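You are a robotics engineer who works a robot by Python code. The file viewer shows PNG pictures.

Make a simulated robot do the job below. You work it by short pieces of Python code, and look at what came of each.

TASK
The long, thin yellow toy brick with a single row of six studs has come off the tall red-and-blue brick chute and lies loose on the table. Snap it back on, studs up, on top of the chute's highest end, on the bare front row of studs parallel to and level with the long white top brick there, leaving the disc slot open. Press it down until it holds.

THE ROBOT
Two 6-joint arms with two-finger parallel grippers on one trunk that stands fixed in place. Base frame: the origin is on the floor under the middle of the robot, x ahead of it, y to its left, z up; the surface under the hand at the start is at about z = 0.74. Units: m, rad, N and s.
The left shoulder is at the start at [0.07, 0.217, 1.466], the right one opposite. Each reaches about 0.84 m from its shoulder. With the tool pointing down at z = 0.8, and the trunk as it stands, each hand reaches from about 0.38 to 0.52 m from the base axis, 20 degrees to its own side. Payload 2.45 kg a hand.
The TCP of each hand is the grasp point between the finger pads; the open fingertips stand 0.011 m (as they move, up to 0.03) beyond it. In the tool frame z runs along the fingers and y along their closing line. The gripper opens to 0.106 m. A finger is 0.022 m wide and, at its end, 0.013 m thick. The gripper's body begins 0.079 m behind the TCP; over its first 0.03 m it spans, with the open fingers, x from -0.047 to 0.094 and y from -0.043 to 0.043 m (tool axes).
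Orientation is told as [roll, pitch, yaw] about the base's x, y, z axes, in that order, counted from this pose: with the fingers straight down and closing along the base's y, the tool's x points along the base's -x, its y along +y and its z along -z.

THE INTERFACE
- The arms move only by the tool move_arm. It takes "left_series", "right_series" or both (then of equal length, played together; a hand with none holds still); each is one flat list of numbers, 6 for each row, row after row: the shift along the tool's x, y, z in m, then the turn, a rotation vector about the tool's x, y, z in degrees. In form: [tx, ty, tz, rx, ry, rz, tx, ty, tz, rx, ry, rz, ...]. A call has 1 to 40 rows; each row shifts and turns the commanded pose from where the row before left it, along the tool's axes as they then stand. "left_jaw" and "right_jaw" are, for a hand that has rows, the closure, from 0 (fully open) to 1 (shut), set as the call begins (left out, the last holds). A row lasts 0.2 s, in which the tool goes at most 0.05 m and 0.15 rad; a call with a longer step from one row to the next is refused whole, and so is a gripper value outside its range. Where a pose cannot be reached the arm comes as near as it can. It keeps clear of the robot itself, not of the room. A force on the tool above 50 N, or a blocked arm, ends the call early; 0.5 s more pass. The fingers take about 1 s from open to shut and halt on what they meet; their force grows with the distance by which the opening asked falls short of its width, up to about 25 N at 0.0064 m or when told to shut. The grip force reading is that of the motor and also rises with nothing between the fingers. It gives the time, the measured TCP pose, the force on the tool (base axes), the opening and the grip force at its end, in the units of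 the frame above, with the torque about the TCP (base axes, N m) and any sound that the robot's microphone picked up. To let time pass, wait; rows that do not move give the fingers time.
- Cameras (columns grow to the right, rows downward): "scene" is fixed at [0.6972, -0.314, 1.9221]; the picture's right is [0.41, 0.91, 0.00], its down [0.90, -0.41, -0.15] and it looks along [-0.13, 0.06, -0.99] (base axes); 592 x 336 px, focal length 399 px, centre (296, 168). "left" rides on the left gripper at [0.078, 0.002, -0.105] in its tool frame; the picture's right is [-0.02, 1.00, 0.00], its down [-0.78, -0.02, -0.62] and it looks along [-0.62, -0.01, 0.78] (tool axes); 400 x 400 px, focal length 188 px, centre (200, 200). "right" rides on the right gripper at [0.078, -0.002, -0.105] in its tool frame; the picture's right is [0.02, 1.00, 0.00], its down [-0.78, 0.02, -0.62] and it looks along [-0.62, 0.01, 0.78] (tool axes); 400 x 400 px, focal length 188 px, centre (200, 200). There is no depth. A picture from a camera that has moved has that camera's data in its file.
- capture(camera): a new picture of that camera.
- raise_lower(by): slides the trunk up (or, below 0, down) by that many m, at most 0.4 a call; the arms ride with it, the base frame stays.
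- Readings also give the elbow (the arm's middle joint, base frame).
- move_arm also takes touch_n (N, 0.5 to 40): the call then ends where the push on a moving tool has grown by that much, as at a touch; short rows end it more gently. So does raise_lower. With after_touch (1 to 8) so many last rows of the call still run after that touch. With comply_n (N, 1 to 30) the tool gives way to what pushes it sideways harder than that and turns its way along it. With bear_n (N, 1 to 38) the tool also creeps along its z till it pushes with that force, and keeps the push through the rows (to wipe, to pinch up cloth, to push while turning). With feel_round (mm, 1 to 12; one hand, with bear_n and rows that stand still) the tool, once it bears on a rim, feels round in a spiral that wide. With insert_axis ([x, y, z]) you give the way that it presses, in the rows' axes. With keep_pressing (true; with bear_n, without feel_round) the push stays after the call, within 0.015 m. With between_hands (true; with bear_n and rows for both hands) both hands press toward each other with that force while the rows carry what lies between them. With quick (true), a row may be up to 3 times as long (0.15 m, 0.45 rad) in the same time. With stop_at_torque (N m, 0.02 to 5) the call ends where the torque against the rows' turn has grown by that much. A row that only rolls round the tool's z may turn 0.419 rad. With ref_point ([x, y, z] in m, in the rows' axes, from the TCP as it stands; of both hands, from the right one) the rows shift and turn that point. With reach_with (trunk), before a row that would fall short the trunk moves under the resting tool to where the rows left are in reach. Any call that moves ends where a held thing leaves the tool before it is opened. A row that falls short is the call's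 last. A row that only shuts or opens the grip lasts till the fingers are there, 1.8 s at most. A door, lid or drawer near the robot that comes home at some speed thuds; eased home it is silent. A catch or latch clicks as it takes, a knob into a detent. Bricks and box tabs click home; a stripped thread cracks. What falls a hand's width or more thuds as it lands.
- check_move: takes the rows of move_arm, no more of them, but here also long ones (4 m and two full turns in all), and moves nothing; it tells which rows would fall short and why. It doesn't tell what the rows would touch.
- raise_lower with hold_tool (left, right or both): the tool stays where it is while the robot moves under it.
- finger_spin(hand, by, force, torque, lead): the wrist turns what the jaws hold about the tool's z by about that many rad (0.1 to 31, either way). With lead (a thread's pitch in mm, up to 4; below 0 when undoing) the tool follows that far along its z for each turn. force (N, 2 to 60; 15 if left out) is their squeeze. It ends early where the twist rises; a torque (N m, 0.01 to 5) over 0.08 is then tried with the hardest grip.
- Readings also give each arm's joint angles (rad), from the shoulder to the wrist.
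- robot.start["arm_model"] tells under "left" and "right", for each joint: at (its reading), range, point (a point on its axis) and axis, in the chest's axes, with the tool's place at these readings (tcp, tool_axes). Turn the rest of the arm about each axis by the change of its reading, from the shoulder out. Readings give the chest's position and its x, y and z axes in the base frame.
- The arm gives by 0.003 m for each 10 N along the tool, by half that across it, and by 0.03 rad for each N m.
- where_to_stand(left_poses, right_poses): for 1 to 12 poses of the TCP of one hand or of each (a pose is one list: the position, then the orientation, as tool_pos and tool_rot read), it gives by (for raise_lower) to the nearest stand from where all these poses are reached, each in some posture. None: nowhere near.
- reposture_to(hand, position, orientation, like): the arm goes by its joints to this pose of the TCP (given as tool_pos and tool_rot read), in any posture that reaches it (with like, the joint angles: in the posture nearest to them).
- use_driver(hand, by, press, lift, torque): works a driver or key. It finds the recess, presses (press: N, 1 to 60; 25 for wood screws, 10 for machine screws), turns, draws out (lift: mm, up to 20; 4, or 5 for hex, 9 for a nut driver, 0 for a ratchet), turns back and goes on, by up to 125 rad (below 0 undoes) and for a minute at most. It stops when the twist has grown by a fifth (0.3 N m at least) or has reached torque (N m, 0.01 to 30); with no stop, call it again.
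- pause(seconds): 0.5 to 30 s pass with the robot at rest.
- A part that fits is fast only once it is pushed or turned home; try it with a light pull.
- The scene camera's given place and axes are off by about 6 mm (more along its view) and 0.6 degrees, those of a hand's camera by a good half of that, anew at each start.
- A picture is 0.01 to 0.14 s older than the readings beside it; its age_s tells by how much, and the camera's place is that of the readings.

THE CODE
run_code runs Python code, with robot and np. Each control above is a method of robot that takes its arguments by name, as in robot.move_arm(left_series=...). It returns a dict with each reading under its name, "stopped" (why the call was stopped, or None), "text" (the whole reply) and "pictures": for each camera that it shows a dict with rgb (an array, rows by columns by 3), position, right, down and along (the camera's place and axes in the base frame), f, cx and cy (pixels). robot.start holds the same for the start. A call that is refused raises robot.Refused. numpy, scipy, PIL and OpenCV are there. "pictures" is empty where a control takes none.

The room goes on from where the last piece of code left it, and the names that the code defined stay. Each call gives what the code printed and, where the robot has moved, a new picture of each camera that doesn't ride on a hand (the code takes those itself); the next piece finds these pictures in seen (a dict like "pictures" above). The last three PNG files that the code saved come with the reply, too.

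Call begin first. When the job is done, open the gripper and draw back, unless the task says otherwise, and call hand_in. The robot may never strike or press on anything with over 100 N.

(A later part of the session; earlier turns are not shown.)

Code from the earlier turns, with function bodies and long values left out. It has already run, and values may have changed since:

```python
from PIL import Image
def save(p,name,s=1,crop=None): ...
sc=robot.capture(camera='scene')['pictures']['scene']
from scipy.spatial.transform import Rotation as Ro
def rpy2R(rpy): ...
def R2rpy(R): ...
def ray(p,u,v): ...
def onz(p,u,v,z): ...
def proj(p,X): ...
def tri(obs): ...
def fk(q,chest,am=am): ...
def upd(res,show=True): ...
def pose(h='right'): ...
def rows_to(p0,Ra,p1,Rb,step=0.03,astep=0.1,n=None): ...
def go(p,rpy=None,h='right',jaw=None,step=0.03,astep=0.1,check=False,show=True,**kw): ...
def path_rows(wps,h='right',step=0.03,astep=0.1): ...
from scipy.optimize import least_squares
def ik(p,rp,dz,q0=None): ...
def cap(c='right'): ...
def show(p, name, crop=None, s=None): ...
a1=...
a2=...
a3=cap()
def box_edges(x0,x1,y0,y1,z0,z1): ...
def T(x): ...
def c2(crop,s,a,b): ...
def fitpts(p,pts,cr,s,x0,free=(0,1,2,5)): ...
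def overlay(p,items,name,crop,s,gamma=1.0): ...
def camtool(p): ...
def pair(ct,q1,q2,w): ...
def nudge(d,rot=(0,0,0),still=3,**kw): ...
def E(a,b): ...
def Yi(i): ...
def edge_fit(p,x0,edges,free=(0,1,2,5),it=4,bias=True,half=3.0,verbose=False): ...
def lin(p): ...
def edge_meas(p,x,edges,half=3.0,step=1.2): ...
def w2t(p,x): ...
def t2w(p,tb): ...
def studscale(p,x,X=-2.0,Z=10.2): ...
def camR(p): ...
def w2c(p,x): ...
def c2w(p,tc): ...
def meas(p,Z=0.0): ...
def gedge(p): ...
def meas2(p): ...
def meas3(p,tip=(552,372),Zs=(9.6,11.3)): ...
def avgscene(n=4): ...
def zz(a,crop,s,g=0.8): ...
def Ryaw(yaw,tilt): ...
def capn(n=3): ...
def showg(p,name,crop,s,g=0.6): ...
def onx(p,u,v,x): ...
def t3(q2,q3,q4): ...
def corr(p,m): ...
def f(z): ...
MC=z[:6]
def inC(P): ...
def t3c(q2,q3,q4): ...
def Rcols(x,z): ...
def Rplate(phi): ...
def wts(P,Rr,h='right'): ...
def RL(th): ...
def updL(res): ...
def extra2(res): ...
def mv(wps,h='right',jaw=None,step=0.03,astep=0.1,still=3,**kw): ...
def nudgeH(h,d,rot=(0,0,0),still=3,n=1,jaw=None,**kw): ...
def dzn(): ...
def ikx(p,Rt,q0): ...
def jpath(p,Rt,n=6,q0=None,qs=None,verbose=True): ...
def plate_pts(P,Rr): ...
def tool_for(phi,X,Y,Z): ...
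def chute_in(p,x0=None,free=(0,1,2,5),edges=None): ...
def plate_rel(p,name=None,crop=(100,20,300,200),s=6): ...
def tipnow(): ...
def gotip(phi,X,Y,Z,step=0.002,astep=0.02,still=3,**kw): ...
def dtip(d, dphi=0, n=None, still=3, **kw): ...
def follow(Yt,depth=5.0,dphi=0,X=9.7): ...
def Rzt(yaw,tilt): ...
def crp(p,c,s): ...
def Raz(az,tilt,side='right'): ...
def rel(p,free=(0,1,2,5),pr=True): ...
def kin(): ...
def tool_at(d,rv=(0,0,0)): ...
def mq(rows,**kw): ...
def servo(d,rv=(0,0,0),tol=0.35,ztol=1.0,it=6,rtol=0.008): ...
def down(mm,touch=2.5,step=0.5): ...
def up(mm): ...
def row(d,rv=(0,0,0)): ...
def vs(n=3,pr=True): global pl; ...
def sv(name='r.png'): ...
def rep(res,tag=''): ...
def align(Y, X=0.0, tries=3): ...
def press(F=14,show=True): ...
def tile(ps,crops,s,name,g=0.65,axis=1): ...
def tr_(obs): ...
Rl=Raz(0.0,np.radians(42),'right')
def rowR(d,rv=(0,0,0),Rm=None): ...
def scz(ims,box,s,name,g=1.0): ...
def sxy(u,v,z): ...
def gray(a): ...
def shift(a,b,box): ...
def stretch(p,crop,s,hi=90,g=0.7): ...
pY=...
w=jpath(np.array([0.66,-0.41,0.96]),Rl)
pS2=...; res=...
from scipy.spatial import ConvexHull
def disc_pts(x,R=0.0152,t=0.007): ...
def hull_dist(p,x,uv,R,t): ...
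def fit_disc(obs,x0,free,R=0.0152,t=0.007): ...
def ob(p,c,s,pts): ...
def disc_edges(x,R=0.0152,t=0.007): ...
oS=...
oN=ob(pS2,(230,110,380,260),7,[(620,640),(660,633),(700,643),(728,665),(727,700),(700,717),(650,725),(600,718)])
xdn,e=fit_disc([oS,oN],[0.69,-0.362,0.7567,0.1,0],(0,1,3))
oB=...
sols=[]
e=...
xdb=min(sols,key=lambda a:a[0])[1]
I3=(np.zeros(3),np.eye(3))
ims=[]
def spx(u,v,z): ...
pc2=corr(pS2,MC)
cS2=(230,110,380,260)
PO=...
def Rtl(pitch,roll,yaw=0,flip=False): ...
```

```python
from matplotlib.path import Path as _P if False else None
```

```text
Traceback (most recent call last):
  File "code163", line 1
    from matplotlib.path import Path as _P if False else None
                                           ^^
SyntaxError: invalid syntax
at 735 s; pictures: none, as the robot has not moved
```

```python
def seg(a,b,d=0.002):
    a=np.array(a,float);b=np.array(b,float);n=max(2,int(np.linalg.norm(b-a)/d));return a+np.linspace(0,1,n)[:,None]*(b-a)
OB={}
OB['plate']=np.vstack([seg(np.r_[PO[i,:2],z],np.r_[PO[i+1,:2],z]) for i in range(len(PO)-1) for z in (0.817,0.821)])
cs=[(0.586,-0.369),(0.677,-0.375),(0.672,-0.434),(0.581,-0.428)]
OB['case']=np.vstack([seg((*cs[i],z),(*cs[(i+1)%4],z)) for i in range(4) for z in (0.773,0.782,0.79,0.799)])
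OB['tower']=np.vstack([seg((x,-0.476,z),(x,-0.53,z)) for x in (0.606,0.62,0.634) for z in (0.8,0.83,0.85,0.87,0.892)])
OB['board']=np.vstack([seg((0.78+(z-0.76)*0.33,-0.325,z),(0.765+(z-0.76)*0.33,-0.505,z),0.005) for z in np.arange(0.76,1.05,0.01)])
OB['black']=np.vstack([seg((0.678,-0.362,z),(0.678,-0.33,z)) for z in (0.775,0.79,0.805)])
def hand_boxes(w=0.0):
    t=0.030
    return [((-.011,-w/2-.013,t-.012),(.011,w/2+.013,t)),((-.013,-w/2-.021,t-.035),(.013,w/2+.021,t-.012)),((-.013,-w/2-.024,t-.07),(.013,w/2+.024,t-.035)),((-.014,-max(.038,w/2+.024),-.079),(.014,max(.038,w/2+.024),t-.07)),((-.047,-.043,-.109),(.094,.043,-.079)),((-.05,-.05,-.16),(.10,.05,-.109)),((-.05,-.05,-.28),(.05,.05,-.16))]
def clear(P,Rm,w=0.0):
    out={}
    for k,X in OB.items():
        L=(X-P)@Rm;best=1
        for lo,hi in hand_boxes(w):
            q=np.maximum(np.array(lo)-L,L-np.array(hi));d=np.linalg.norm(np.maximum(q,0),axis=1)+np.minimum(q.max(1),0);best=min(best,d.min())
        out[k]=round(best*1000,1)
    return out
top=np.array([0.693,-0.3665,0.7735])
for az in (0.3,0.5,0.7,0.9):
    for tl in (0.3,0.36,0.42):
        Rm=Raz(az,tl,'right')   # tool y points toward the robot (near finger), tool x to the right
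        P=top-Rm@np.array([-0.007,0.011,0.030])
        print(az,tl,np.round(P,3),clear(P,Rm),ik(P,Rm,-0.44,[1,0.4,0,0.7,0.4,-1.5,-1.5])[:2])
print(Rm)
```

```text
0.3 0.3 [ 0.697 -0.373  0.805] {'plate': np.float64(1.3), 'case': np.float64(-0.5), 'tower': np.float64(10.7), 'board': np.float64(59.0), 'black': np.float64(2.7)} (array([ 1.1 ,  0.33,  0.  ,  0.82,  0.31, -1.68, -2.07]), 0.0)
0.3 0.36 [ 0.695 -0.373  0.805] {'plate': np.float64(1.1), 'case': np.float64(-2.3), 'tower': np.float64(2.3), 'board': np.float64(59.9), 'black': np.float64(2.7)} (array([ 1.03,  0.36,  0.  ,  0.93,  0.38, -1.66, -2.05]), 0.0)
0.3 0.42 [ 0.693 -0.374  0.805] {'plate': np.float64(1.1), 'case': np.float64(-4.1), 'tower': np.float64(-5.6), 'board': np.float64(60.8), 'black': np.float64(2.7)} (array([ 0.96,  0.38,  0.  ,  1.02,  0.44, -1.64, -2.03]), 0.0)
0.5 0.3 [ 0.698 -0.372  0.805] {'plate': np.float64(5.6), 'case': np.float64(-0.2), 'tower': np.float64(25.6), 'board': np.float64(52.7), 'black': np.float64(5.1)} (array([ 1.16,  0.34,  0.  ,  0.71,  0.35, -1.67, -2.29]), 0.0)
0.5 0.36 [ 0.696 -0.373  0.805] {'plate': np.float64(5.6), 'case': np.float64(-2.0), 'tower': np.float64(16.8), 'board': np.float64(58.8), 'black': np.float64(5.1)} (array([ 1.09,  0.37,  0.  ,  0.82,  0.43, -1.66, -2.28]), 0.0)
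0.5 0.42 [ 0.694 -0.374  0.805] {'plate': np.float64(5.6), 'case': np.float64(-3.9), 'tower': np.float64(7.9), 'board': np.float64(59.8), 'black': np.float64(5.1)} (array([ 1.02,  0.39,  0.  ,  0.91,  0.5 , -1.64, -2.26]), 0.0)
0.7 0.3 [ 0.699 -0.371  0.805] {'plate': np.float64(6.1), 'case': np.float64(-0.6), 'tower': np.float64(36.5), 'board': np.float64(40.1), 'black': np.float64(7.1)} (array([ 1.24,  0.34,  0.  ,  0.55,  0.36, -1.65, -2.53]), 0.0)
0.7 0.36 [ 0.697 -0.372  0.805] {'plate': np.float64(6.1), 'case': np.float64(-2.2), 'tower': np.float64(27.5), 'board': np.float64(45.3), 'black': np.float64(7.1)} (array([ 1.17,  0.37,  0.  ,  0.66,  0.45, -1.65, -2.51]), 0.0)
0.7 0.42 [ 0.696 -0.373  0.805] {'plate': np.float64(6.1), 'case': np.float64(-2.9), 'tower': np.float64(18.3), 'board': np.float64(50.3), 'black': np.float64(7.1)} (array([ 1.11,  0.4 ,  0.  ,  0.75,  0.53, -1.65, -2.5 ]), 0.0)
0.9 0.3 [ 0.7   -0.37   0.805] {'plate': np.float64(3.0), 'case': np.float64(0.1), 'tower': np.float64(43.0), 'board': np.float64(31.1), 'black': np.float64(8.5)} (array([ 1.44,  0.33,  0.  ,  0.19,  0.32, -1.54, -2.79]), 0.0011)
0.9 0.36 [ 0.698 -0.371  0.805] {'plate': np.float64(3.5), 'case': np.float64(-0.1), 'tower': np.float64(33.9), 'board': np.float64(35.1), 'black': np.float64(8.5)} (array([ 1.33,  0.36,  0.  ,  0.38,  0.43, -1.6 , -2.78]), 0.0)
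0.9 0.42 [ 0.697 -0.373  0.805] {'plate': np.float64(3.8), 'case': np.float64(-1.1), 'tower': np.float64(24.5), 'board': np.float64(39.0), 'black': np.float64(8.5)} (array([ 1.26,  0.39,  0.  ,  0.49,  0.52, -1.62, -2.77]), 0.0)
[[ 0.7833 -0.5676  0.2535]
 [-0.6216 -0.7152  0.3194]
 [ 0.     -0.4078 -0.9131]]
at 735 s; pictures: none, as the robot has not moved
```

```python
pL,RL_=pose('left')
res=mv([(pL+[0,0,0.15],RL_)],h='left')
res=mv([(np.array([0.70,-0.40,0.92]),Rl)])
res=upd(robot.raise_lower(by=-0.245,hold_tool='right'));extra2(res)
print(dzn(),res['left_tool_pos'],res['right_elbow'],res['left_elbow'],res['right_joint angles'])
```

```text
t 737.9 stop None L pos [0.3996, 0.2382, 1.1773] rot [0.006, 0.613, 1.571] F [-0.13, 0.16, 0.34] T [-0.01, -0.01, -0.01] w 0.029 gf 0.1
t 738.8 stop None pos [0.6988, -0.3972, 0.9197] rot [-0.73, 0.006, 1.57] F [-0.4, -0.5, -0.3] T [0.0, 0.0, -0.01] w 0.0 gf 20.9 {}
t 743.0 stop None pos [0.6989, -0.3977, 0.9201] rot [-0.732, 0.007, 1.571] F [-0.6, 0.8, 0.1] T [0.03, 0.01, 0.01] w 0.0 gf 20.7 {}
-0.44489999999999985 [0.3997, 0.2395, 0.9315] [0.2984, -0.3567, 0.8859] [0.1743, 0.4698, 0.9014] [0.927, 0.48, 0.0, 1.374, 0.466, -1.587, -1.667]
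at 743 s; pictures: scene
```

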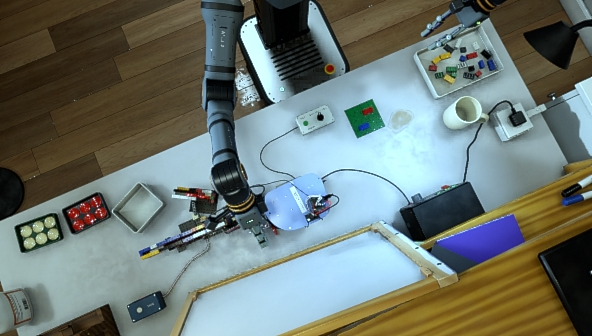

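```python
RD=Raz(0.6,0.30,'right')
PD=np.array([0.695,-0.3662,0.7735])-RD@np.array([-0.007,0.011,0.030]);print(PD,clear(PD,RD))
H1=PD+[0.0,-0.02,0.085]
print(clear(H1,RD),ik(H1,RD,dzn(),[1,0.4,0,0.7,0.4,-1.5,-1.5]))
res=mv([(H1+[-0.005,0,0.01],RD)],astep=0.06,step=0.01,touch_n=3)
if res:
    res=mv([(H1,RD)],step=0.005,touch_n=3)
    pZ=capn(6);print(pZ['position'],pZ['along'])
    showg(pZ,'r.png',(130,60,330,260),5,0.5)
```

```text
[ 0.7003 -0.371   0.8054] {'plate': np.float64(7.1), 'case': np.float64(1.4), 'tower': np.float64(33.3), 'board': np.float64(44.1), 'black': np.float64(7.1)}
{'plate': np.float64(45.3), 'case': np.float64(60.8), 'tower': np.float64(63.0), 'board': np.float64(69.2), 'black': np.float64(58.8)} (array([ 1.49,  0.35,  0.  ,  0.38,  0.27, -1.69, -2.46]), 0.0, array([ 0.35, -0.32,  1.03]))
t 746.4 stop None pos [0.6966, -0.3922, 0.9008] rot [-0.303, 0.002, 2.17] F [0.5, 0.1, 0.8] T [0.02, 0.01, -0.01] w 0.0 gf 20.9 {}
t 748.6 stop None pos [0.701, -0.39, 0.8899] rot [-0.298, -0.005, 2.171] F [0.3, -0.6, 0.3] T [-0.01, -0.01, 0.01] w 0.0 gf 20.1 {}
[ 0.72   -0.473   0.9898] [-0.1717  0.6391 -0.7496]
at 749 s; pictures: scene, r.png
```

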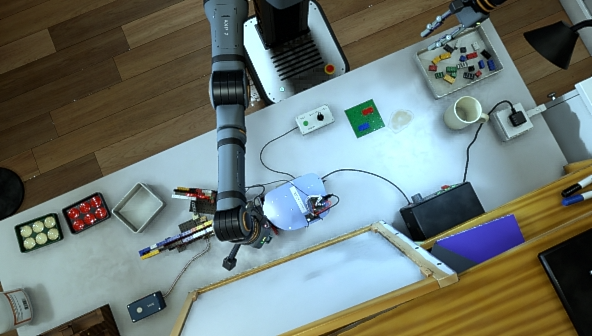

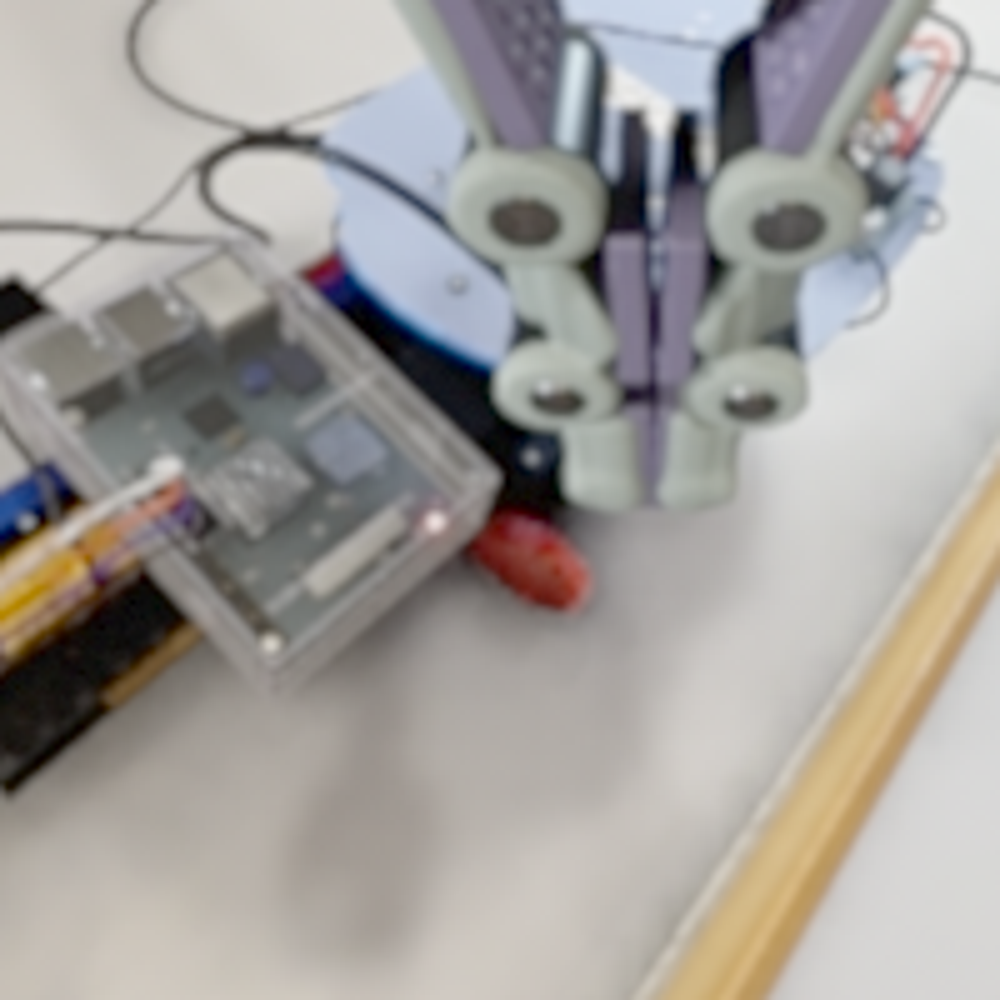

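```python
cZ=(130,60,330,260)
oZ=ob(pZ,cZ,5,[(490,515),(520,511),(560,536),(591,570),(589,596),(570,611),(530,599),(495,575)])
for R_,t_ in ((0.0152,0.007),(0.016,0.008),(0.0165,0.009)):
    print(R_,fit_disc([oS,oN,oZ],[0.69,-0.366,0.7415+R_,0.2,0],(0,1,3),R_,t_),fit_disc([oN,oZ],[0.69,-0.366,0.7415+R_,0.2,0],(0,1,2,3),R_,t_))
print('case corner',tr_([(pS2,cS2,7,630,600),(pZ,cZ,5,502,475)]))
res=mv([(PD+[0.008,-0.012,0.045],RD),(PD+[0.004,-0.002,0.014],RD)],step=0.003,touch_n=2.2)
p=capn(5);pZ2=p;showg(p,'r.png',(140,100,290,250),7,0.5)
```

```text
0.0152 (array([ 0.6924, -0.3677,  0.7567,  0.2375,  0.    ]), np.float64(0.8668409129511818)) (array([ 0.6927, -0.3657,  0.752 ,  0.2148,  0.    ]), np.float64(0.8687103514362768))
0.016 (array([ 0.6918, -0.3684,  0.7575,  0.3328,  0.    ]), np.float64(1.1565528358482509)) (array([ 0.6924, -0.3645,  0.7486,  0.2374,  0.    ]), np.float64(1.0637303117742765))
0.0165 (array([ 0.6913, -0.369 ,  0.758 ,  0.3934,  0.    ]), np.float64(1.4414292479709299)) (array([ 0.6923, -0.3637,  0.7463,  0.2613,  0.    ]), np.float64(1.3436323035983708))
case corner (array([ 0.678 , -0.3733,  0.7939]), [array([-0.1,  0.2]), array([ 0.1, -0.1])])
t 754.4 stop None pos [0.7031, -0.3714, 0.8204] rot [-0.3, 0.003, 2.168] F [-0.6, 0.2, 0.5] T [-0.01, -0.03, -0.02] w 0.0 gf 20.8 {}
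at 754 s; pictures: scene, r.png
```

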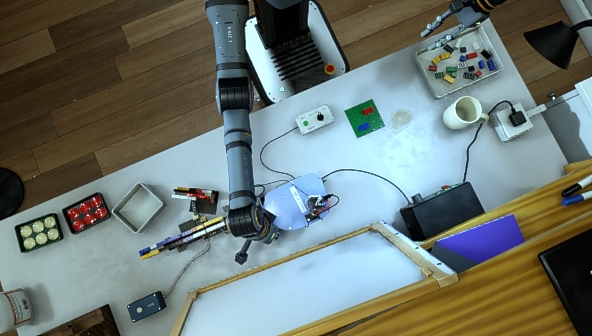

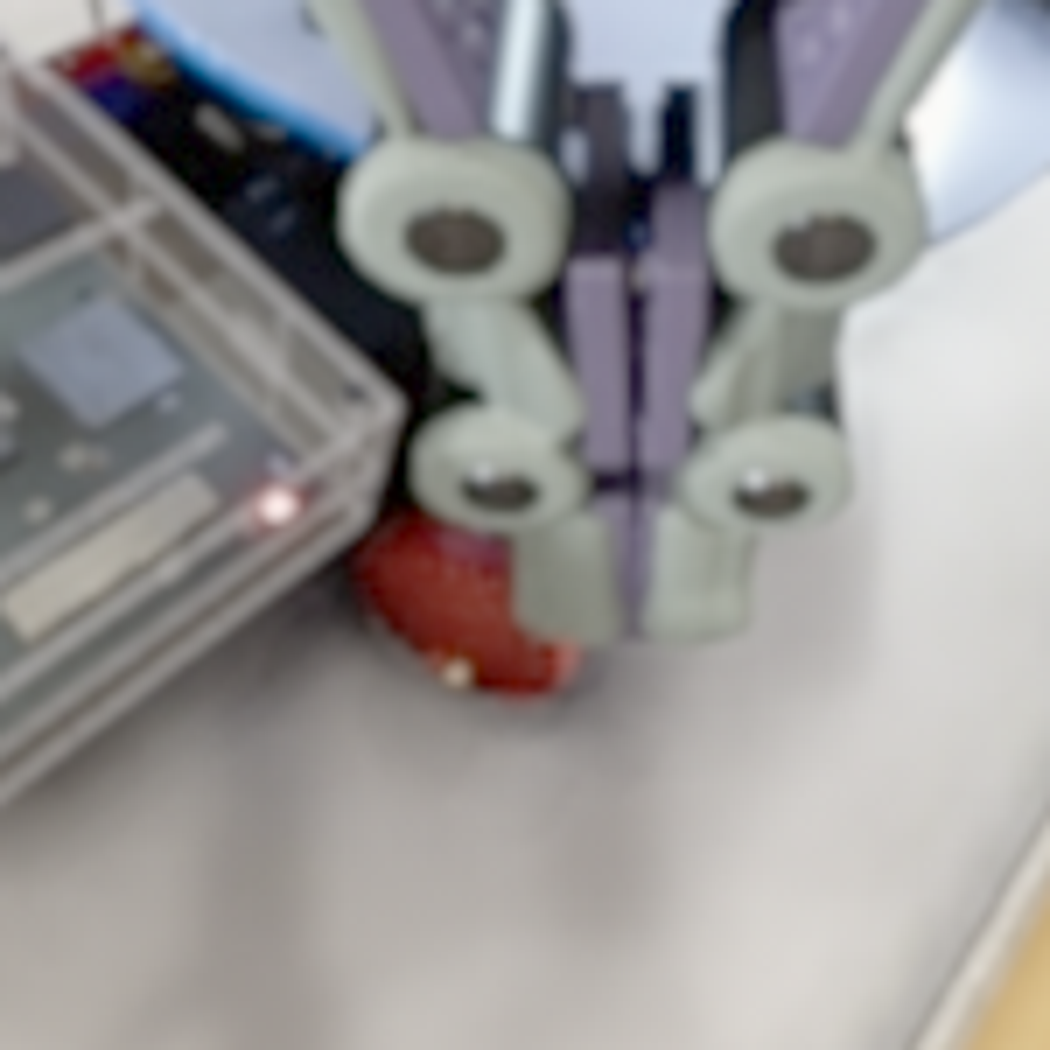

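```python
cZ2=(140,100,290,250)
oZ2=ob(pZ2,cZ2,7,[(400,520),(357,565),(370,610),(420,655),(480,688),(530,698),(570,680),(580,655)])
for R_,t_ in ((0.014,0.006),(0.0145,0.006),(0.0152,0.006)):
    print(R_,fit_disc([oS,oN,oZ,oZ2],[0.69,-0.366,0.7415+R_,0.2,0],(0,1,3),R_,t_),fit_disc([oZ2],[0.69,-0.366,0.7415+R_,0.22,0],(0,1),R_,t_))
xd=fit_disc([oS,oN,oZ,oZ2],[0.69,-0.366,0.7415+0.0147,0.2,0],(0,1,3),0.0147,0.006)[0]
P0,Ra=pose()
edge=[(P0+Ra@np.array([-.011,.012,.03]),P0+Ra@np.array([.011,.012,.03])),(P0+Ra@np.array([.011,.012,.03]),P0+Ra@np.array([.011,-.012,.03]))]
overlay(corr(pZ2,MC),[(I3,disc_edges(xd,0.0147,0.006),(0,255,0)),(I3,edge,(255,255,0))],'r0.png',(180,135,250,200),12,0.5)
print(edge[0])
```

```text
0.014 (array([ 0.6944, -0.3671,  0.7555,  0.1534,  0.    ]), np.float64(1.2797035423769523)) (array([ 0.6954, -0.3674,  0.7555,  0.22  ,  0.    ]), np.float64(1.7627779498031182))
0.0145 (array([ 0.6944, -0.3672,  0.756 ,  0.1517,  0.    ]), np.float64(1.134280862535652)) (array([ 0.6954, -0.3674,  0.756 ,  0.22  ,  0.    ]), np.float64(1.3550720315529619))
0.0152 (array([ 0.6944, -0.3673,  0.7567,  0.201 ,  0.    ]), np.float64(1.0347466921691861)) (array([ 0.6954, -0.3674,  0.7567,  0.22  ,  0.    ]), np.float64(0.8051815861959495))
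(array([ 0.6948, -0.3638,  0.7882]), array([ 0.7072, -0.382 ,  0.7882]))
at 754 s; pictures: r0.png
```

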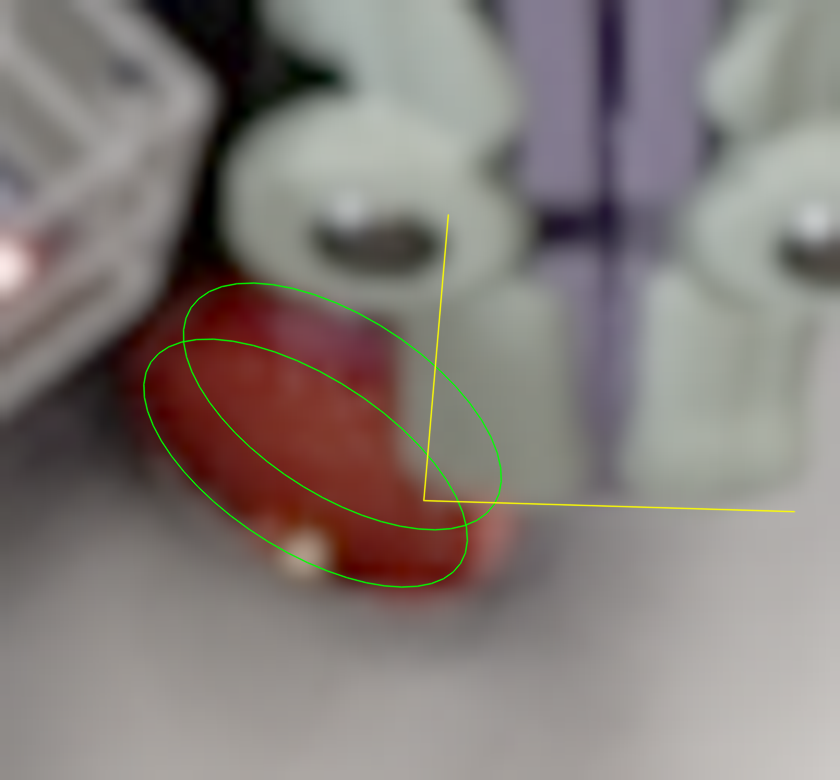

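```python
def step_down(n,mm=0.7,thr=0.6,lat=(0,0)):
    for i in range(n):
        res=mq(rowR((lat[0],lat[1],-mm))+[0.]*30);Fm=res['right_mean force'];print('  ',res['right_tool_pos'],Fm)
        if np.linalg.norm(Fm)>1.5 or Fm[2]>thr: return True
    return False
res=mq(rowR((-0.22,0,-1.0))*12+[0.]*24,touch_n=2.0);rep(res)
p=capn(3);showg(p,'/tmp/t.png',(170,125,270,215),6,0.5);ims=[np.array(Image.open('/tmp/t.png'))]
if not res['stopped']: print(step_down(8))
p=capn(3);showg(p,'/tmp/t.png',(170,125,270,215),6,0.5);ims.append(np.array(Image.open('/tmp/t.png')))
Image.fromarray(np.concatenate(ims,1)).save('r.png')
```

```text
t 758.5 stop  pos [0.6994, -0.3735, 0.8081] F [-0.3, -0.2, 0.5] mean [0.27, -0.01, 0.15] T [-0.02, 0.02, 0.01] w 0.0 gf 20.7
   [0.702, -0.3719, 0.8081] [0.08, -0.07, -0.1]
   [0.7009, -0.3721, 0.8069] [0.01, -0.05, 0.19]
   [0.7, -0.3722, 0.8065] [-0.09, -0.17, -0.13]
   [0.7007, -0.374, 0.8048] [0.21, -0.09, 0.22]
   [0.7007, -0.3739, 0.8048] [0.06, -0.07, -0.1]
   [0.7007, -0.3733, 0.8045] [-0.18, -0.26, -0.13]
   [0.7001, -0.3736, 0.8037] [-0.31, -0.23, -0.2]
   [0.6991, -0.3735, 0.8018] [0.15, -0.16, -0.1]
False
at 769 s; pictures: scene, t.png, r.png
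```

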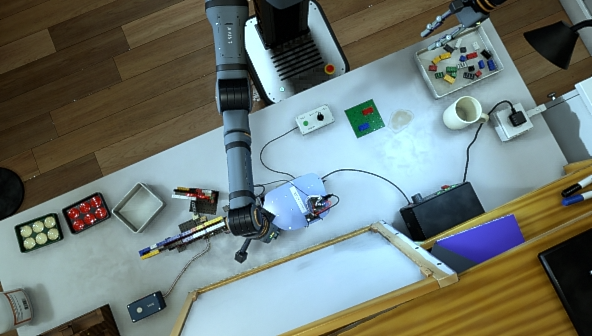

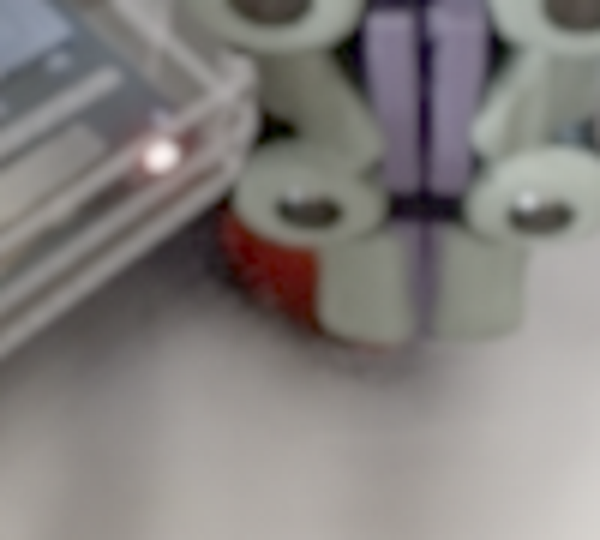

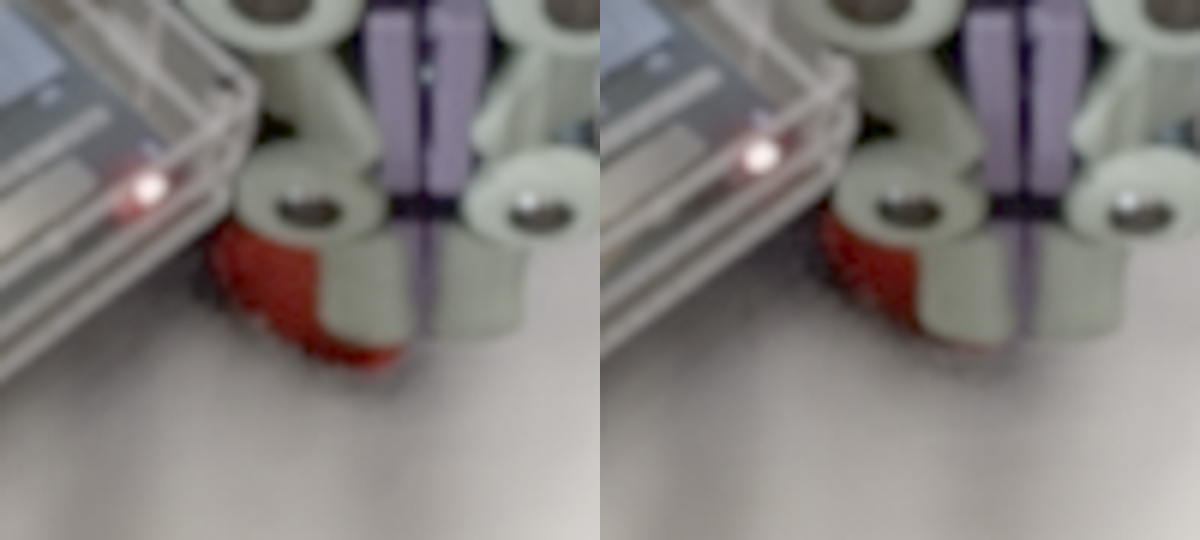

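```python
hit=step_down(5);print(hit)
p=capn(4);P0,Ra=pose()
overlay(corr(p,MC),[(I3,disc_edges(np.array([0.695,-0.3673,0.757,0.2,0]),0.0155,0.007),(0,255,0))],'r.png',(170,125,270,215),9,0.5)
```

```text
[0.6998, -0.3749, 0.8016] [-0.01, 0.1, 0.34]
   [0.6998, -0.3749, 0.8016] [-0.03, 0.05, 0.4]
   [0.6999, -0.3725, 0.8] [-0.24, -0.1, 2.13]
True
at 773 s; pictures: scene, r.png
```

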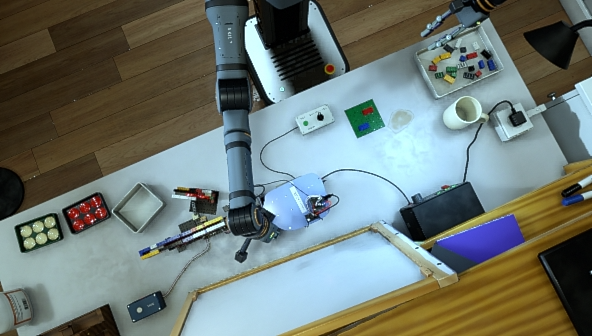

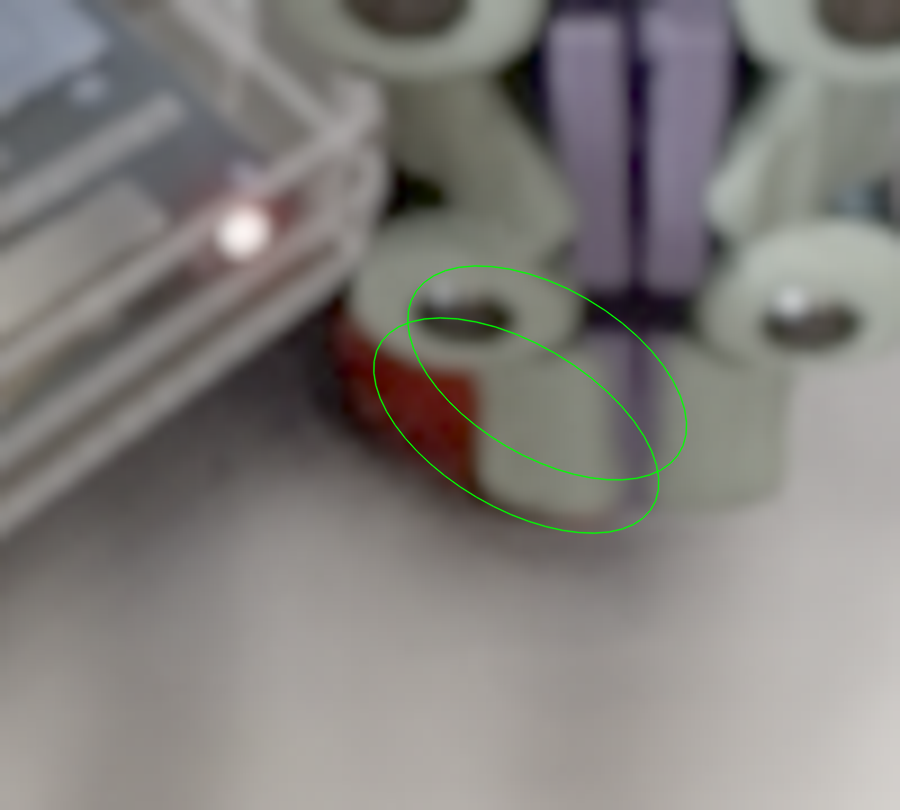

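```python
ims=[]
for i in range(3):
    res=mq(rowR((0.5,-0.9,0.0 if i<2 else -0.05))*6+[0.]*18,touch_n=3.5);rep(res)
    p=capn(2);showg(p,'/tmp/t.png',(170,125,270,215),5,0.5);ims.append(np.array(Image.open('/tmp/t.png')))
    if res['stopped']: break
Image.fromarray(np.concatenate(ims,1)).save('r.png')
```

```text
t 775.1 stop  pos [0.7023, -0.3783, 0.8014] F [-0.4, 0.1, 4.2] mean [0.09, -0.08, 3.68] T [0.07, 0.03, 0.0] w 0.0 gf 20.8
 t 777.0 stop  pos [0.7068, -0.3833, 0.8005] F [-0.2, -0.3, 2.4] mean [0.08, -0.27, 3.07] T [-0.02, 0.02, -0.01] w 0.0 gf 21.0
 t 779.4 stop  pos [0.7091, -0.3887, 0.799] F [1.0, -0.8, 1.0] mean [0.12, -0.13, 0.99] T [0.0, 0.0, -0.01] w 0.0 gf 20.6
at 779 s; pictures: scene, t.png, r.png
```

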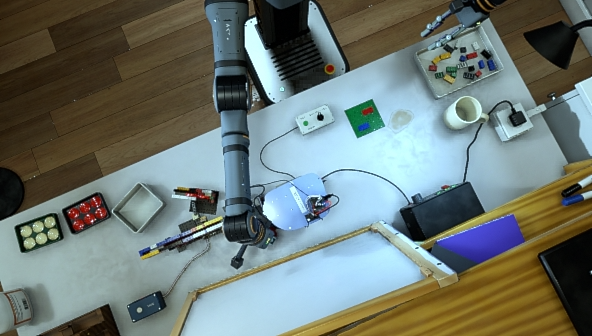

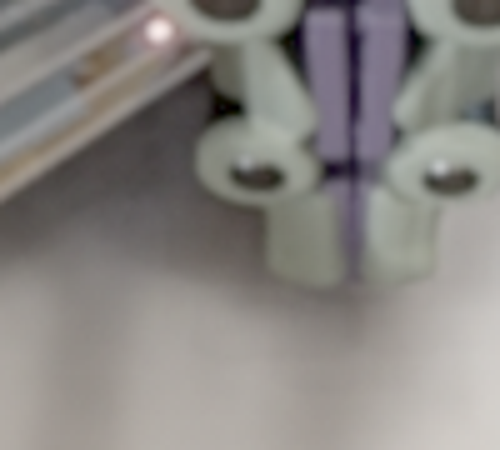

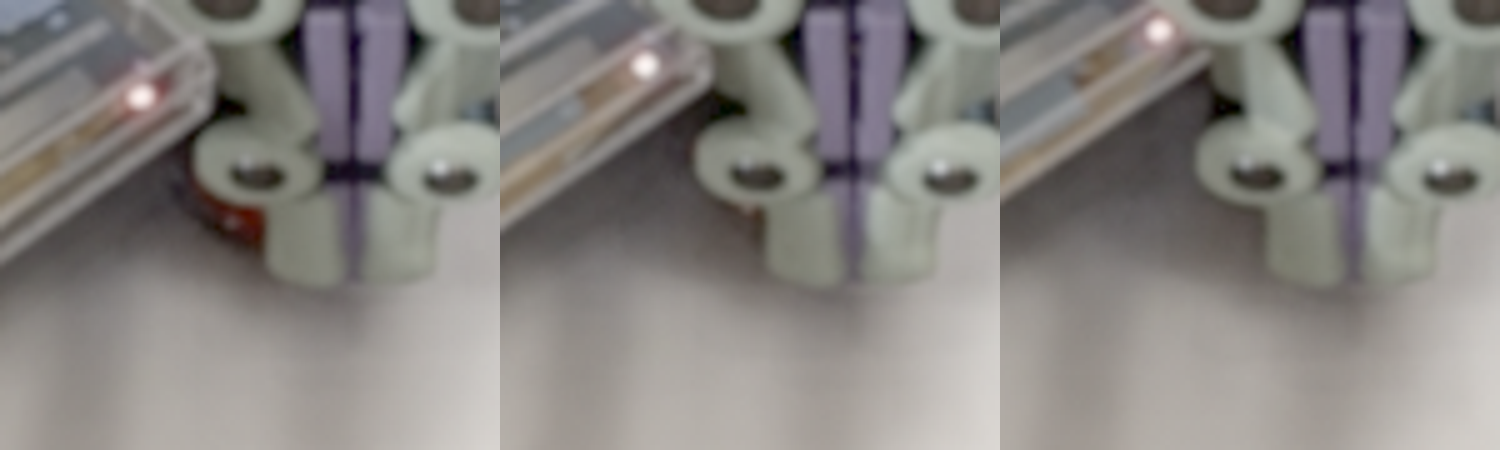

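```python
res=mq(rowR((0.5,-0.9,0.0))*6+[0.]*18,touch_n=3.5);rep(res)
res=mq(rowR((0.3,-0.3,2.5))*16+[0.]*18,touch_n=3);rep(res)
pZ3=capn(5);cZ3=(140,90,300,240);showg(pZ3,'r.png',cZ3,6,0.5)
```

```text
t 781.4 stop  pos [0.7123, -0.3942, 0.7985] F [-0.2, 0.4, -0.1] mean [0.39, -0.12, -0.13] T [-0.02, -0.05, 0.0] w 0.0 gf 21.2
   >> right hand out of reach, approached as far as the arm can: row 5 (row 5: the arm is stretched; short by 0.004 m and 0.0 rad)
 t 783.1 stop  pos [0.7113, -0.3946, 0.8066] F [0.5, -0.4, 0.9] mean None T [0.01, 0.01, 0.01] w 0.0 gf 20.3
at 783 s; pictures: scene, r.png
```

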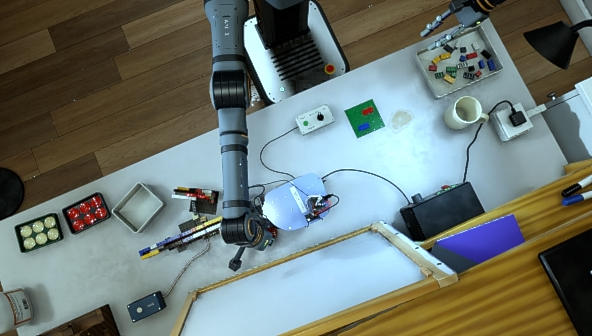

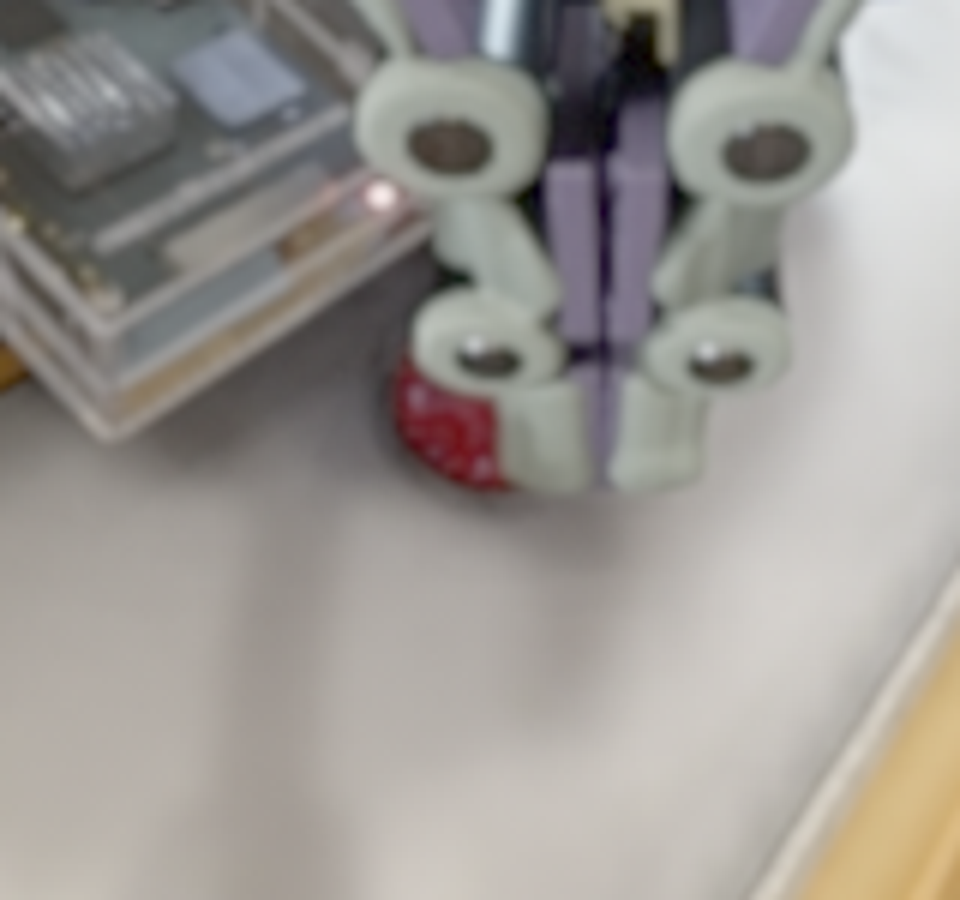

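```python
res=mv([(np.array([0.705,-0.397,0.83]),Raz(0.55,0.32,'right')),(np.array([0.70,-0.39,0.87]),Raz(0.45,0.36,'right'))],step=0.005,touch_n=3)
pZ4=capn(6);cZ4=(170,70,310,210);showg(pZ4,'r.png',cZ4,7,0.5)
```

```text
t 787.2 stop None pos [0.6988, -0.3908, 0.8715] rot [-0.356, 0.002, 2.023] F [-0.4, -0.4, 0.0] T [-0.03, 0.0, -0.02] w 0.0 gf 20.9 {}
at 787 s; pictures: scene, r.png
```

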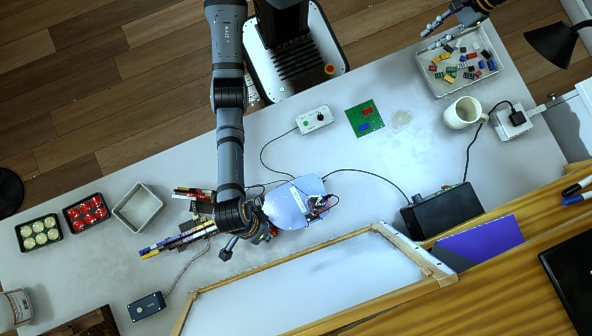

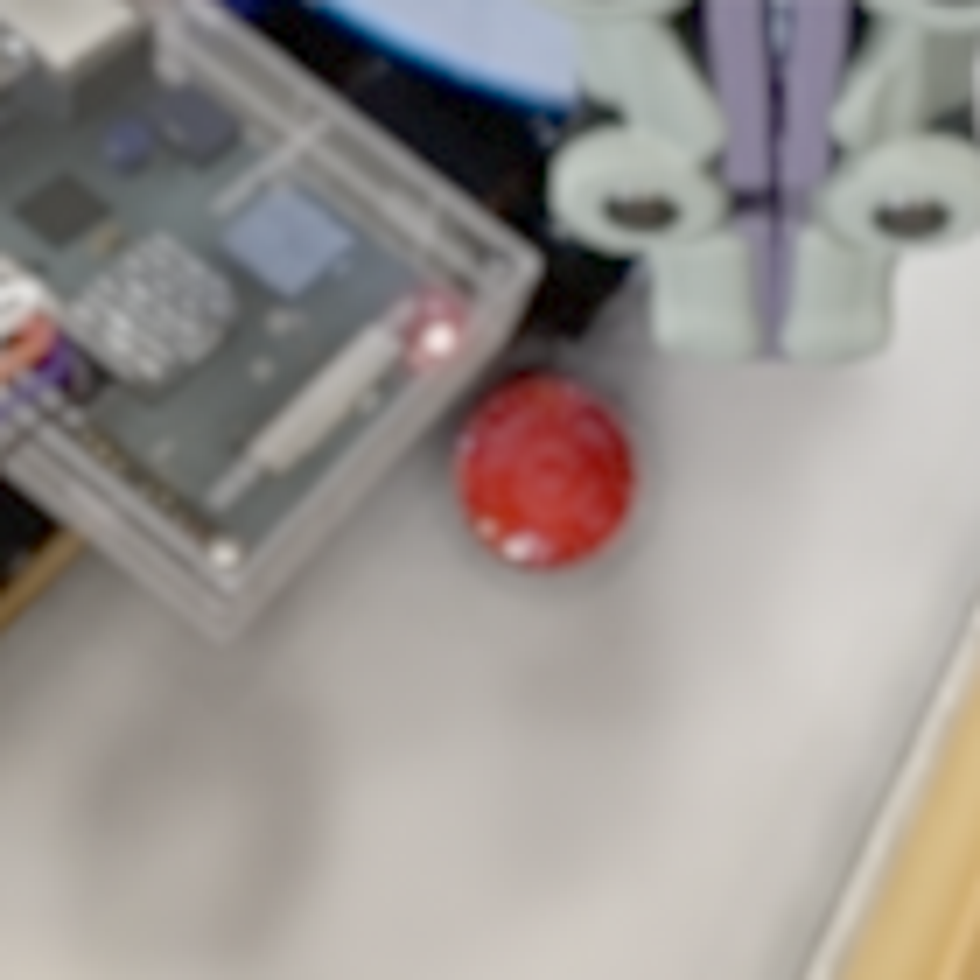

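```python
oZ4=ob(pZ4,cZ4,7,[(456,475),(470,412),(520,375),(560,373),(615,412),(637,475),(615,540),(560,572),(510,568),(470,530)])
for R_ in (0.015,0.0155,0.016): print(fit_disc([oZ4],[0.695,-0.385,0.745,0,1.55],(0,1),R_,0.007))
xd=fit_disc([oZ4],[0.695,-0.385,0.745,0,1.55],(0,1),0.0155,0.007)[0]
OB['case']=np.vstack([seg((*cs[i],z),(*cs[(i+1)%4],z)) for i in range(4) for z in (0.773,0.782,0.79,0.797)])
def fl(d): return {k:float(v) for k,v in d.items()}
for c in (xd[:2],(0.712,-0.40),(0.715,-0.41),(0.72,-0.415)):
    print('disc at',c)
    for az in (-0.3,0,0.3):
        for tl in (0.25,0.33):
            Rm=Raz(az,tl,'down');tip=np.array([c[0],c[1],0.7425+0.011*np.sin(tl)]);P=tip-Rm[:,2]*0.029
            print('  ',az,tl,fl(clear(P,Rm,0.038)),[ik(P,Rm,dz,[1,0.4,0,0.7,0.4,-1.5,-0.3])[1] for dz in (-0.445,-0.5)])
print(Raz(0,0.25,'down'))
```

```text
(array([ 0.6963, -0.377 ,  0.745 ,  0.    ,  1.55  ]), np.float64(1.151609493527864))
(array([ 0.6963, -0.3769,  0.745 ,  0.    ,  1.55  ]), np.float64(0.827792339360189))
(array([ 0.6963, -0.3768,  0.745 ,  0.    ,  1.55  ]), np.float64(0.5981093617189427))
disc at [ 0.6963 -0.3769]
   -0.3 0.25 {'plate': -9.9, 'case': -12.7, 'tower': 63.0, 'board': 60.9, 'black': -5.7} [0.0, 0.0]
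   -0.3 0.33 {'plate': -10.7, 'case': -12.8, 'tower': 63.0, 'board': 62.0, 'black': -6.5} [0.0, 0.0]
   0 0.25 {'plate': -10.0, 'case': -7.1, 'tower': 49.1, 'board': 66.0, 'black': -6.6} [0.0, 0.0]
   0 0.33 {'plate': -10.7, 'case': -11.3, 'tower': 49.1, 'board': 66.8, 'black': -10.0} [0.0, 0.0]
   0.3 0.25 {'plate': -10.0, 'case': -8.5, 'tower': 18.0, 'board': 55.0, 'black': -12.3} [0.0, 0.0]
   0.3 0.33 {'plate': -10.9, 'case': -12.6, 'tower': 18.0, 'board': 56.1, 'black': -11.1} [0.0, 0.0]
disc at (0.712, -0.4)
   -0.3 0.25 {'plate': -0.2, 'case': 1.9, 'tower': 45.7, 'board': 43.4, 'black': 13.6} [0.0, 0.0]
   -0.3 0.33 {'plate': -4.4, 'case': -2.0, 'tower': 45.7, 'board': 44.4, 'black': 8.3} [0.0, 0.0]
   0 0.25 {'plate': -2.0, 'case': 8.1, 'tower': 26.0, 'board': 48.4, 'black': 4.9} [0.0, 0.0]
   0 0.33 {'plate': -4.2, 'case': 3.6, 'tower': 26.0, 'board': 49.5, 'black': 0.1} [0.0, 0.0]
   0.3 0.25 {'plate': 2.2, 'case': -0.6, 'tower': -8.7, 'board': 37.4, 'black': 3.4} [0.0, 0.0]
   0.3 0.33 {'plate': 1.7, 'case': -4.9, 'tower': -8.7, 'board': 38.5, 'black': 3.4} [0.0, 0.0]
disc at (0.715, -0.41)
   -0.3 0.25 {'plate': 5.6, 'case': 7.1, 'tower': 37.0, 'board': 39.5, 'black': 19.2} [0.0, 0.0]
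   -0.3 0.33 {'plate': -2.1, 'case': 2.6, 'tower': 37.0, 'board': 40.6, 'black': 13.8} [0.0, 0.0]
   0 0.25 {'plate': 6.6, 'case': 11.0, 'tower': 16.0, 'board': 44.6, 'black': 8.9} [0.0, 0.0]
   0 0.33 {'plate': 3.3, 'case': 6.4, 'tower': 16.0, 'board': 45.7, 'black': 5.5} [0.0, 0.0]
   0.3 0.25 {'plate': 12.5, 'case': 0.1, 'tower': -16.2, 'board': 33.6, 'black': 13.8} [0.0019, 0.0013]
   0.3 0.33 {'plate': 12.1, 'case': -2.7, 'tower': -19.2, 'board': 34.7, 'black': 13.8} [0.0, 0.0]
disc at (0.72, -0.415)
   -0.3 0.25 {'plate': 5.7, 'case': 13.2, 'tower': 33.7, 'board': 34.1, 'black': 25.3} [0.0, 0.0]
   -0.3 0.33 {'plate': -2.3, 'case': 8.6, 'tower': 33.7, 'board': 35.2, 'black': 19.7} [0.0, 0.0]
   0 0.25 {'plate': 9.6, 'case': 15.9, 'tower': 11.0, 'board': 39.2, 'black': 15.6} [0.0005, 0.0]
   0 0.33 {'plate': 4.7, 'case': 11.2, 'tower': 11.0, 'board': 40.3, 'black': 12.0} [0.0, 0.0]
   0.3 0.25 {'plate': 19.1, 'case': 5.3, 'tower': -18.7, 'board': 28.2, 'black': 20.0} [0.0063, 0.0057]
   0.3 0.33 {'plate': 18.4, 'case': 1.2, 'tower': -20.1, 'board': 29.3, 'black': 20.0} [0.0, 0.0]
[[-0.9689 -0.      0.2474]
 [-0.      1.      0.    ]
 [-0.2474  0.     -0.9689]]
at 787 s; pictures: none, as the robot has not moved
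```

```python
cpt=np.array([xd[0]+0.007,xd[1]-0.006,0.7485]);mvv=np.array([0.017,-0.031,0])
for side,off in (('down',(0.009,0.0,0.030)),('right',(0.0,0.0105,0.030))):
  for az in (-0.2,0,0.2,0.4,0.6):
    for tl in (0.24,0.30):
      for sh in (0,1):
        Rm=Raz(az,tl,side);o=np.array(off)+(np.array([0,0.007,0]) if side=='down' else np.array([-0.006,0,0]))*sh
        P=cpt-Rm@o;c0=fl(clear(P,Rm));c1=fl(clear(P+mvv,Rm))
        q0=[1,0.4,0,0.7,0.4,-1.5,-0.3 if side=='down' else -2]
        m=min(min(c0.values()),min(c1.values()))
        if m>-2: print(side,az,tl,sh,c0,min(c1.values()),[ik(P+mvv,Rm,dz,q0)[1] for dz in (-0.445,-0.5)],ik(P+mvv,Rm,-0.48,q0)[0][3])
```

```text
right 0.2 0.24 0 {'plate': 7.6, 'case': -1.0, 'tower': 10.3, 'board': 42.1, 'black': 12.5} 13.0 [0.011, 0.0107] 0.19
right 0.2 0.24 1 {'plate': 13.6, 'case': 0.2, 'tower': 10.3, 'board': 40.5, 'black': 18.5} 13.2 [0.0131, 0.0128] 0.19
right 0.4 0.24 0 {'plate': 15.2, 'case': -1.1, 'tower': 23.6, 'board': 38.5, 'black': 16.1} 13.1 [0.0149, 0.0146] 0.19
right 0.4 0.24 1 {'plate': 21.2, 'case': 1.2, 'tower': 23.6, 'board': 35.7, 'black': 22.1} 13.7 [0.0177, 0.0174] 0.19
right 0.4 0.3 1 {'plate': 21.2, 'case': -1.1, 'tower': 13.7, 'board': 40.4, 'black': 22.1} 10.3 [0.0106, 0.0102] 0.19
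right 0.6 0.24 0 {'plate': 17.6, 'case': -0.5, 'tower': 33.0, 'board': 26.0, 'black': 18.6} 9.2 [0.0198, 0.0195] 0.19
right 0.6 0.24 1 {'plate': 23.6, 'case': 2.4, 'tower': 33.0, 'board': 22.4, 'black': 24.6} 5.8 [0.0232, 0.0229] 0.19
right 0.6 0.3 1 {'plate': 23.6, 'case': 0.1, 'tower': 22.9, 'board': 28.1, 'black': 24.6} 10.9 [0.0177, 0.0172] 0.19
at 787 s; pictures: none, as the robot has not moved
```

```python
def Rg(az,tl,spin): return Raz(az,tl,'down')@Ro.from_euler('z',spin).as_matrix()
def lowpt(Rm):
    C=np.array([[sx*0.009,sy*0.0105,0.029] for sx in (-1,1) for sy in (-1,1)]);z=(C@Rm.T)[:,2];w_=np.exp(-(z-z.min())/0.0002);return (C*w_[:,None]).sum(0)/w_.sum()
best=[]
rs=np.random.default_rng(0)
for az in np.arange(-0.6,0.7,0.15):
  for tl in (0.2,0.25,0.3):
    for spin in np.arange(-1.6,1.7,0.2):
      Rm=Rg(az,tl,spin);lp=lowpt(Rm)
      for ang in (-1.0,-0.6,-0.2):
        c_=np.array([xd[0]+0.0115*np.cos(ang),xd[1]+0.0115*np.sin(ang),0.7485]);P=c_-Rm@lp
        wr=P-Rm[:,2]*0.235
        if np.hypot(wr[0]+0.010-0.07,wr[1]-0.018+0.217)>0.625: continue
        cl=clear(P,Rm);best.append((min(cl.values()),az,tl,spin,ang,fl(cl)))
best.sort(key=lambda a:-a[0]);n=0
for b in best[:400]:
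    Rm=Rg(*b[1:4]);c_=np.array([xd[0]+0.0115*np.cos(b[4]),xd[1]+0.0115*np.sin(b[4]),0.7485]);P=c_-Rm@lowpt(Rm)
    r_=ik(P+[0.010,-0.018,0],Rm,-0.47,[1,0.4,0,0.7,0.4,-1.5,-0.3])
    if r_[1]<1e-4 and r_[0][3]>0.3:
        print(np.round(b[:5],2),b[5],r_[0]);n+=1
        if n>8: break
```

```text
[ 4.8   0.15  0.3   0.8  -0.2 ] {'plate': 7.2, 'case': 4.8, 'tower': 48.8, 'board': 38.4, 'black': 17.5} [ 1.33  0.32  0.    0.42  0.21 -1.49  0.36]
[ 4.2 -0.6  0.3  0.4 -0.2] {'plate': 4.8, 'case': 4.2, 'tower': 62.1, 'board': 34.5, 'black': 9.7} [ 1.32  0.24  0.    0.44 -0.05 -1.49  0.78]
[ 4.1  -0.45  0.3   0.4  -0.2 ] {'plate': 5.3, 'case': 4.1, 'tower': 62.9, 'board': 35.5, 'black': 11.7} [ 1.28  0.25  0.    0.52  0.01 -1.51  0.62]
[ 4.  -0.6  0.3  0.2 -0.6] {'plate': 5.6, 'case': 4.0, 'tower': 67.9, 'board': 36.5, 'black': 12.7} [ 1.3   0.24  0.    0.47 -0.04 -1.5   0.57]
[ 3.8 -0.6  0.3  0.2 -0.2] {'plate': 3.8, 'case': 5.4, 'tower': 72.2, 'board': 35.2, 'black': 11.1} [ 1.31  0.23  0.    0.45 -0.05 -1.5   0.58]
[ 3.7  -0.15  0.3   0.6  -0.2 ] {'plate': 6.9, 'case': 3.7, 'tower': 56.0, 'board': 37.1, 'black': 14.4} [ 1.26  0.29  0.    0.54  0.12 -1.52  0.5 ]
[ 3.6  0.   0.3  0.6 -0.6] {'plate': 4.6, 'case': 3.6, 'tower': 51.7, 'board': 40.5, 'black': 16.2} [ 1.27  0.31  0.    0.53  0.18 -1.52  0.33]
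[ 3.6  0.   0.3  0.6 -0.2] {'plate': 3.6, 'case': 5.0, 'tower': 56.1, 'board': 39.1, 'black': 15.2} [ 1.27  0.3   0.    0.52  0.17 -1.52  0.34]
[ 3.5 -0.3  0.3  0.4 -0.2] {'plate': 3.5, 'case': 4.5, 'tower': 64.7, 'board': 37.1, 'black': 12.9} [ 1.26  0.27  0.    0.56  0.07 -1.52  0.46]
at 787 s; pictures: none, as the robot has not moved
```

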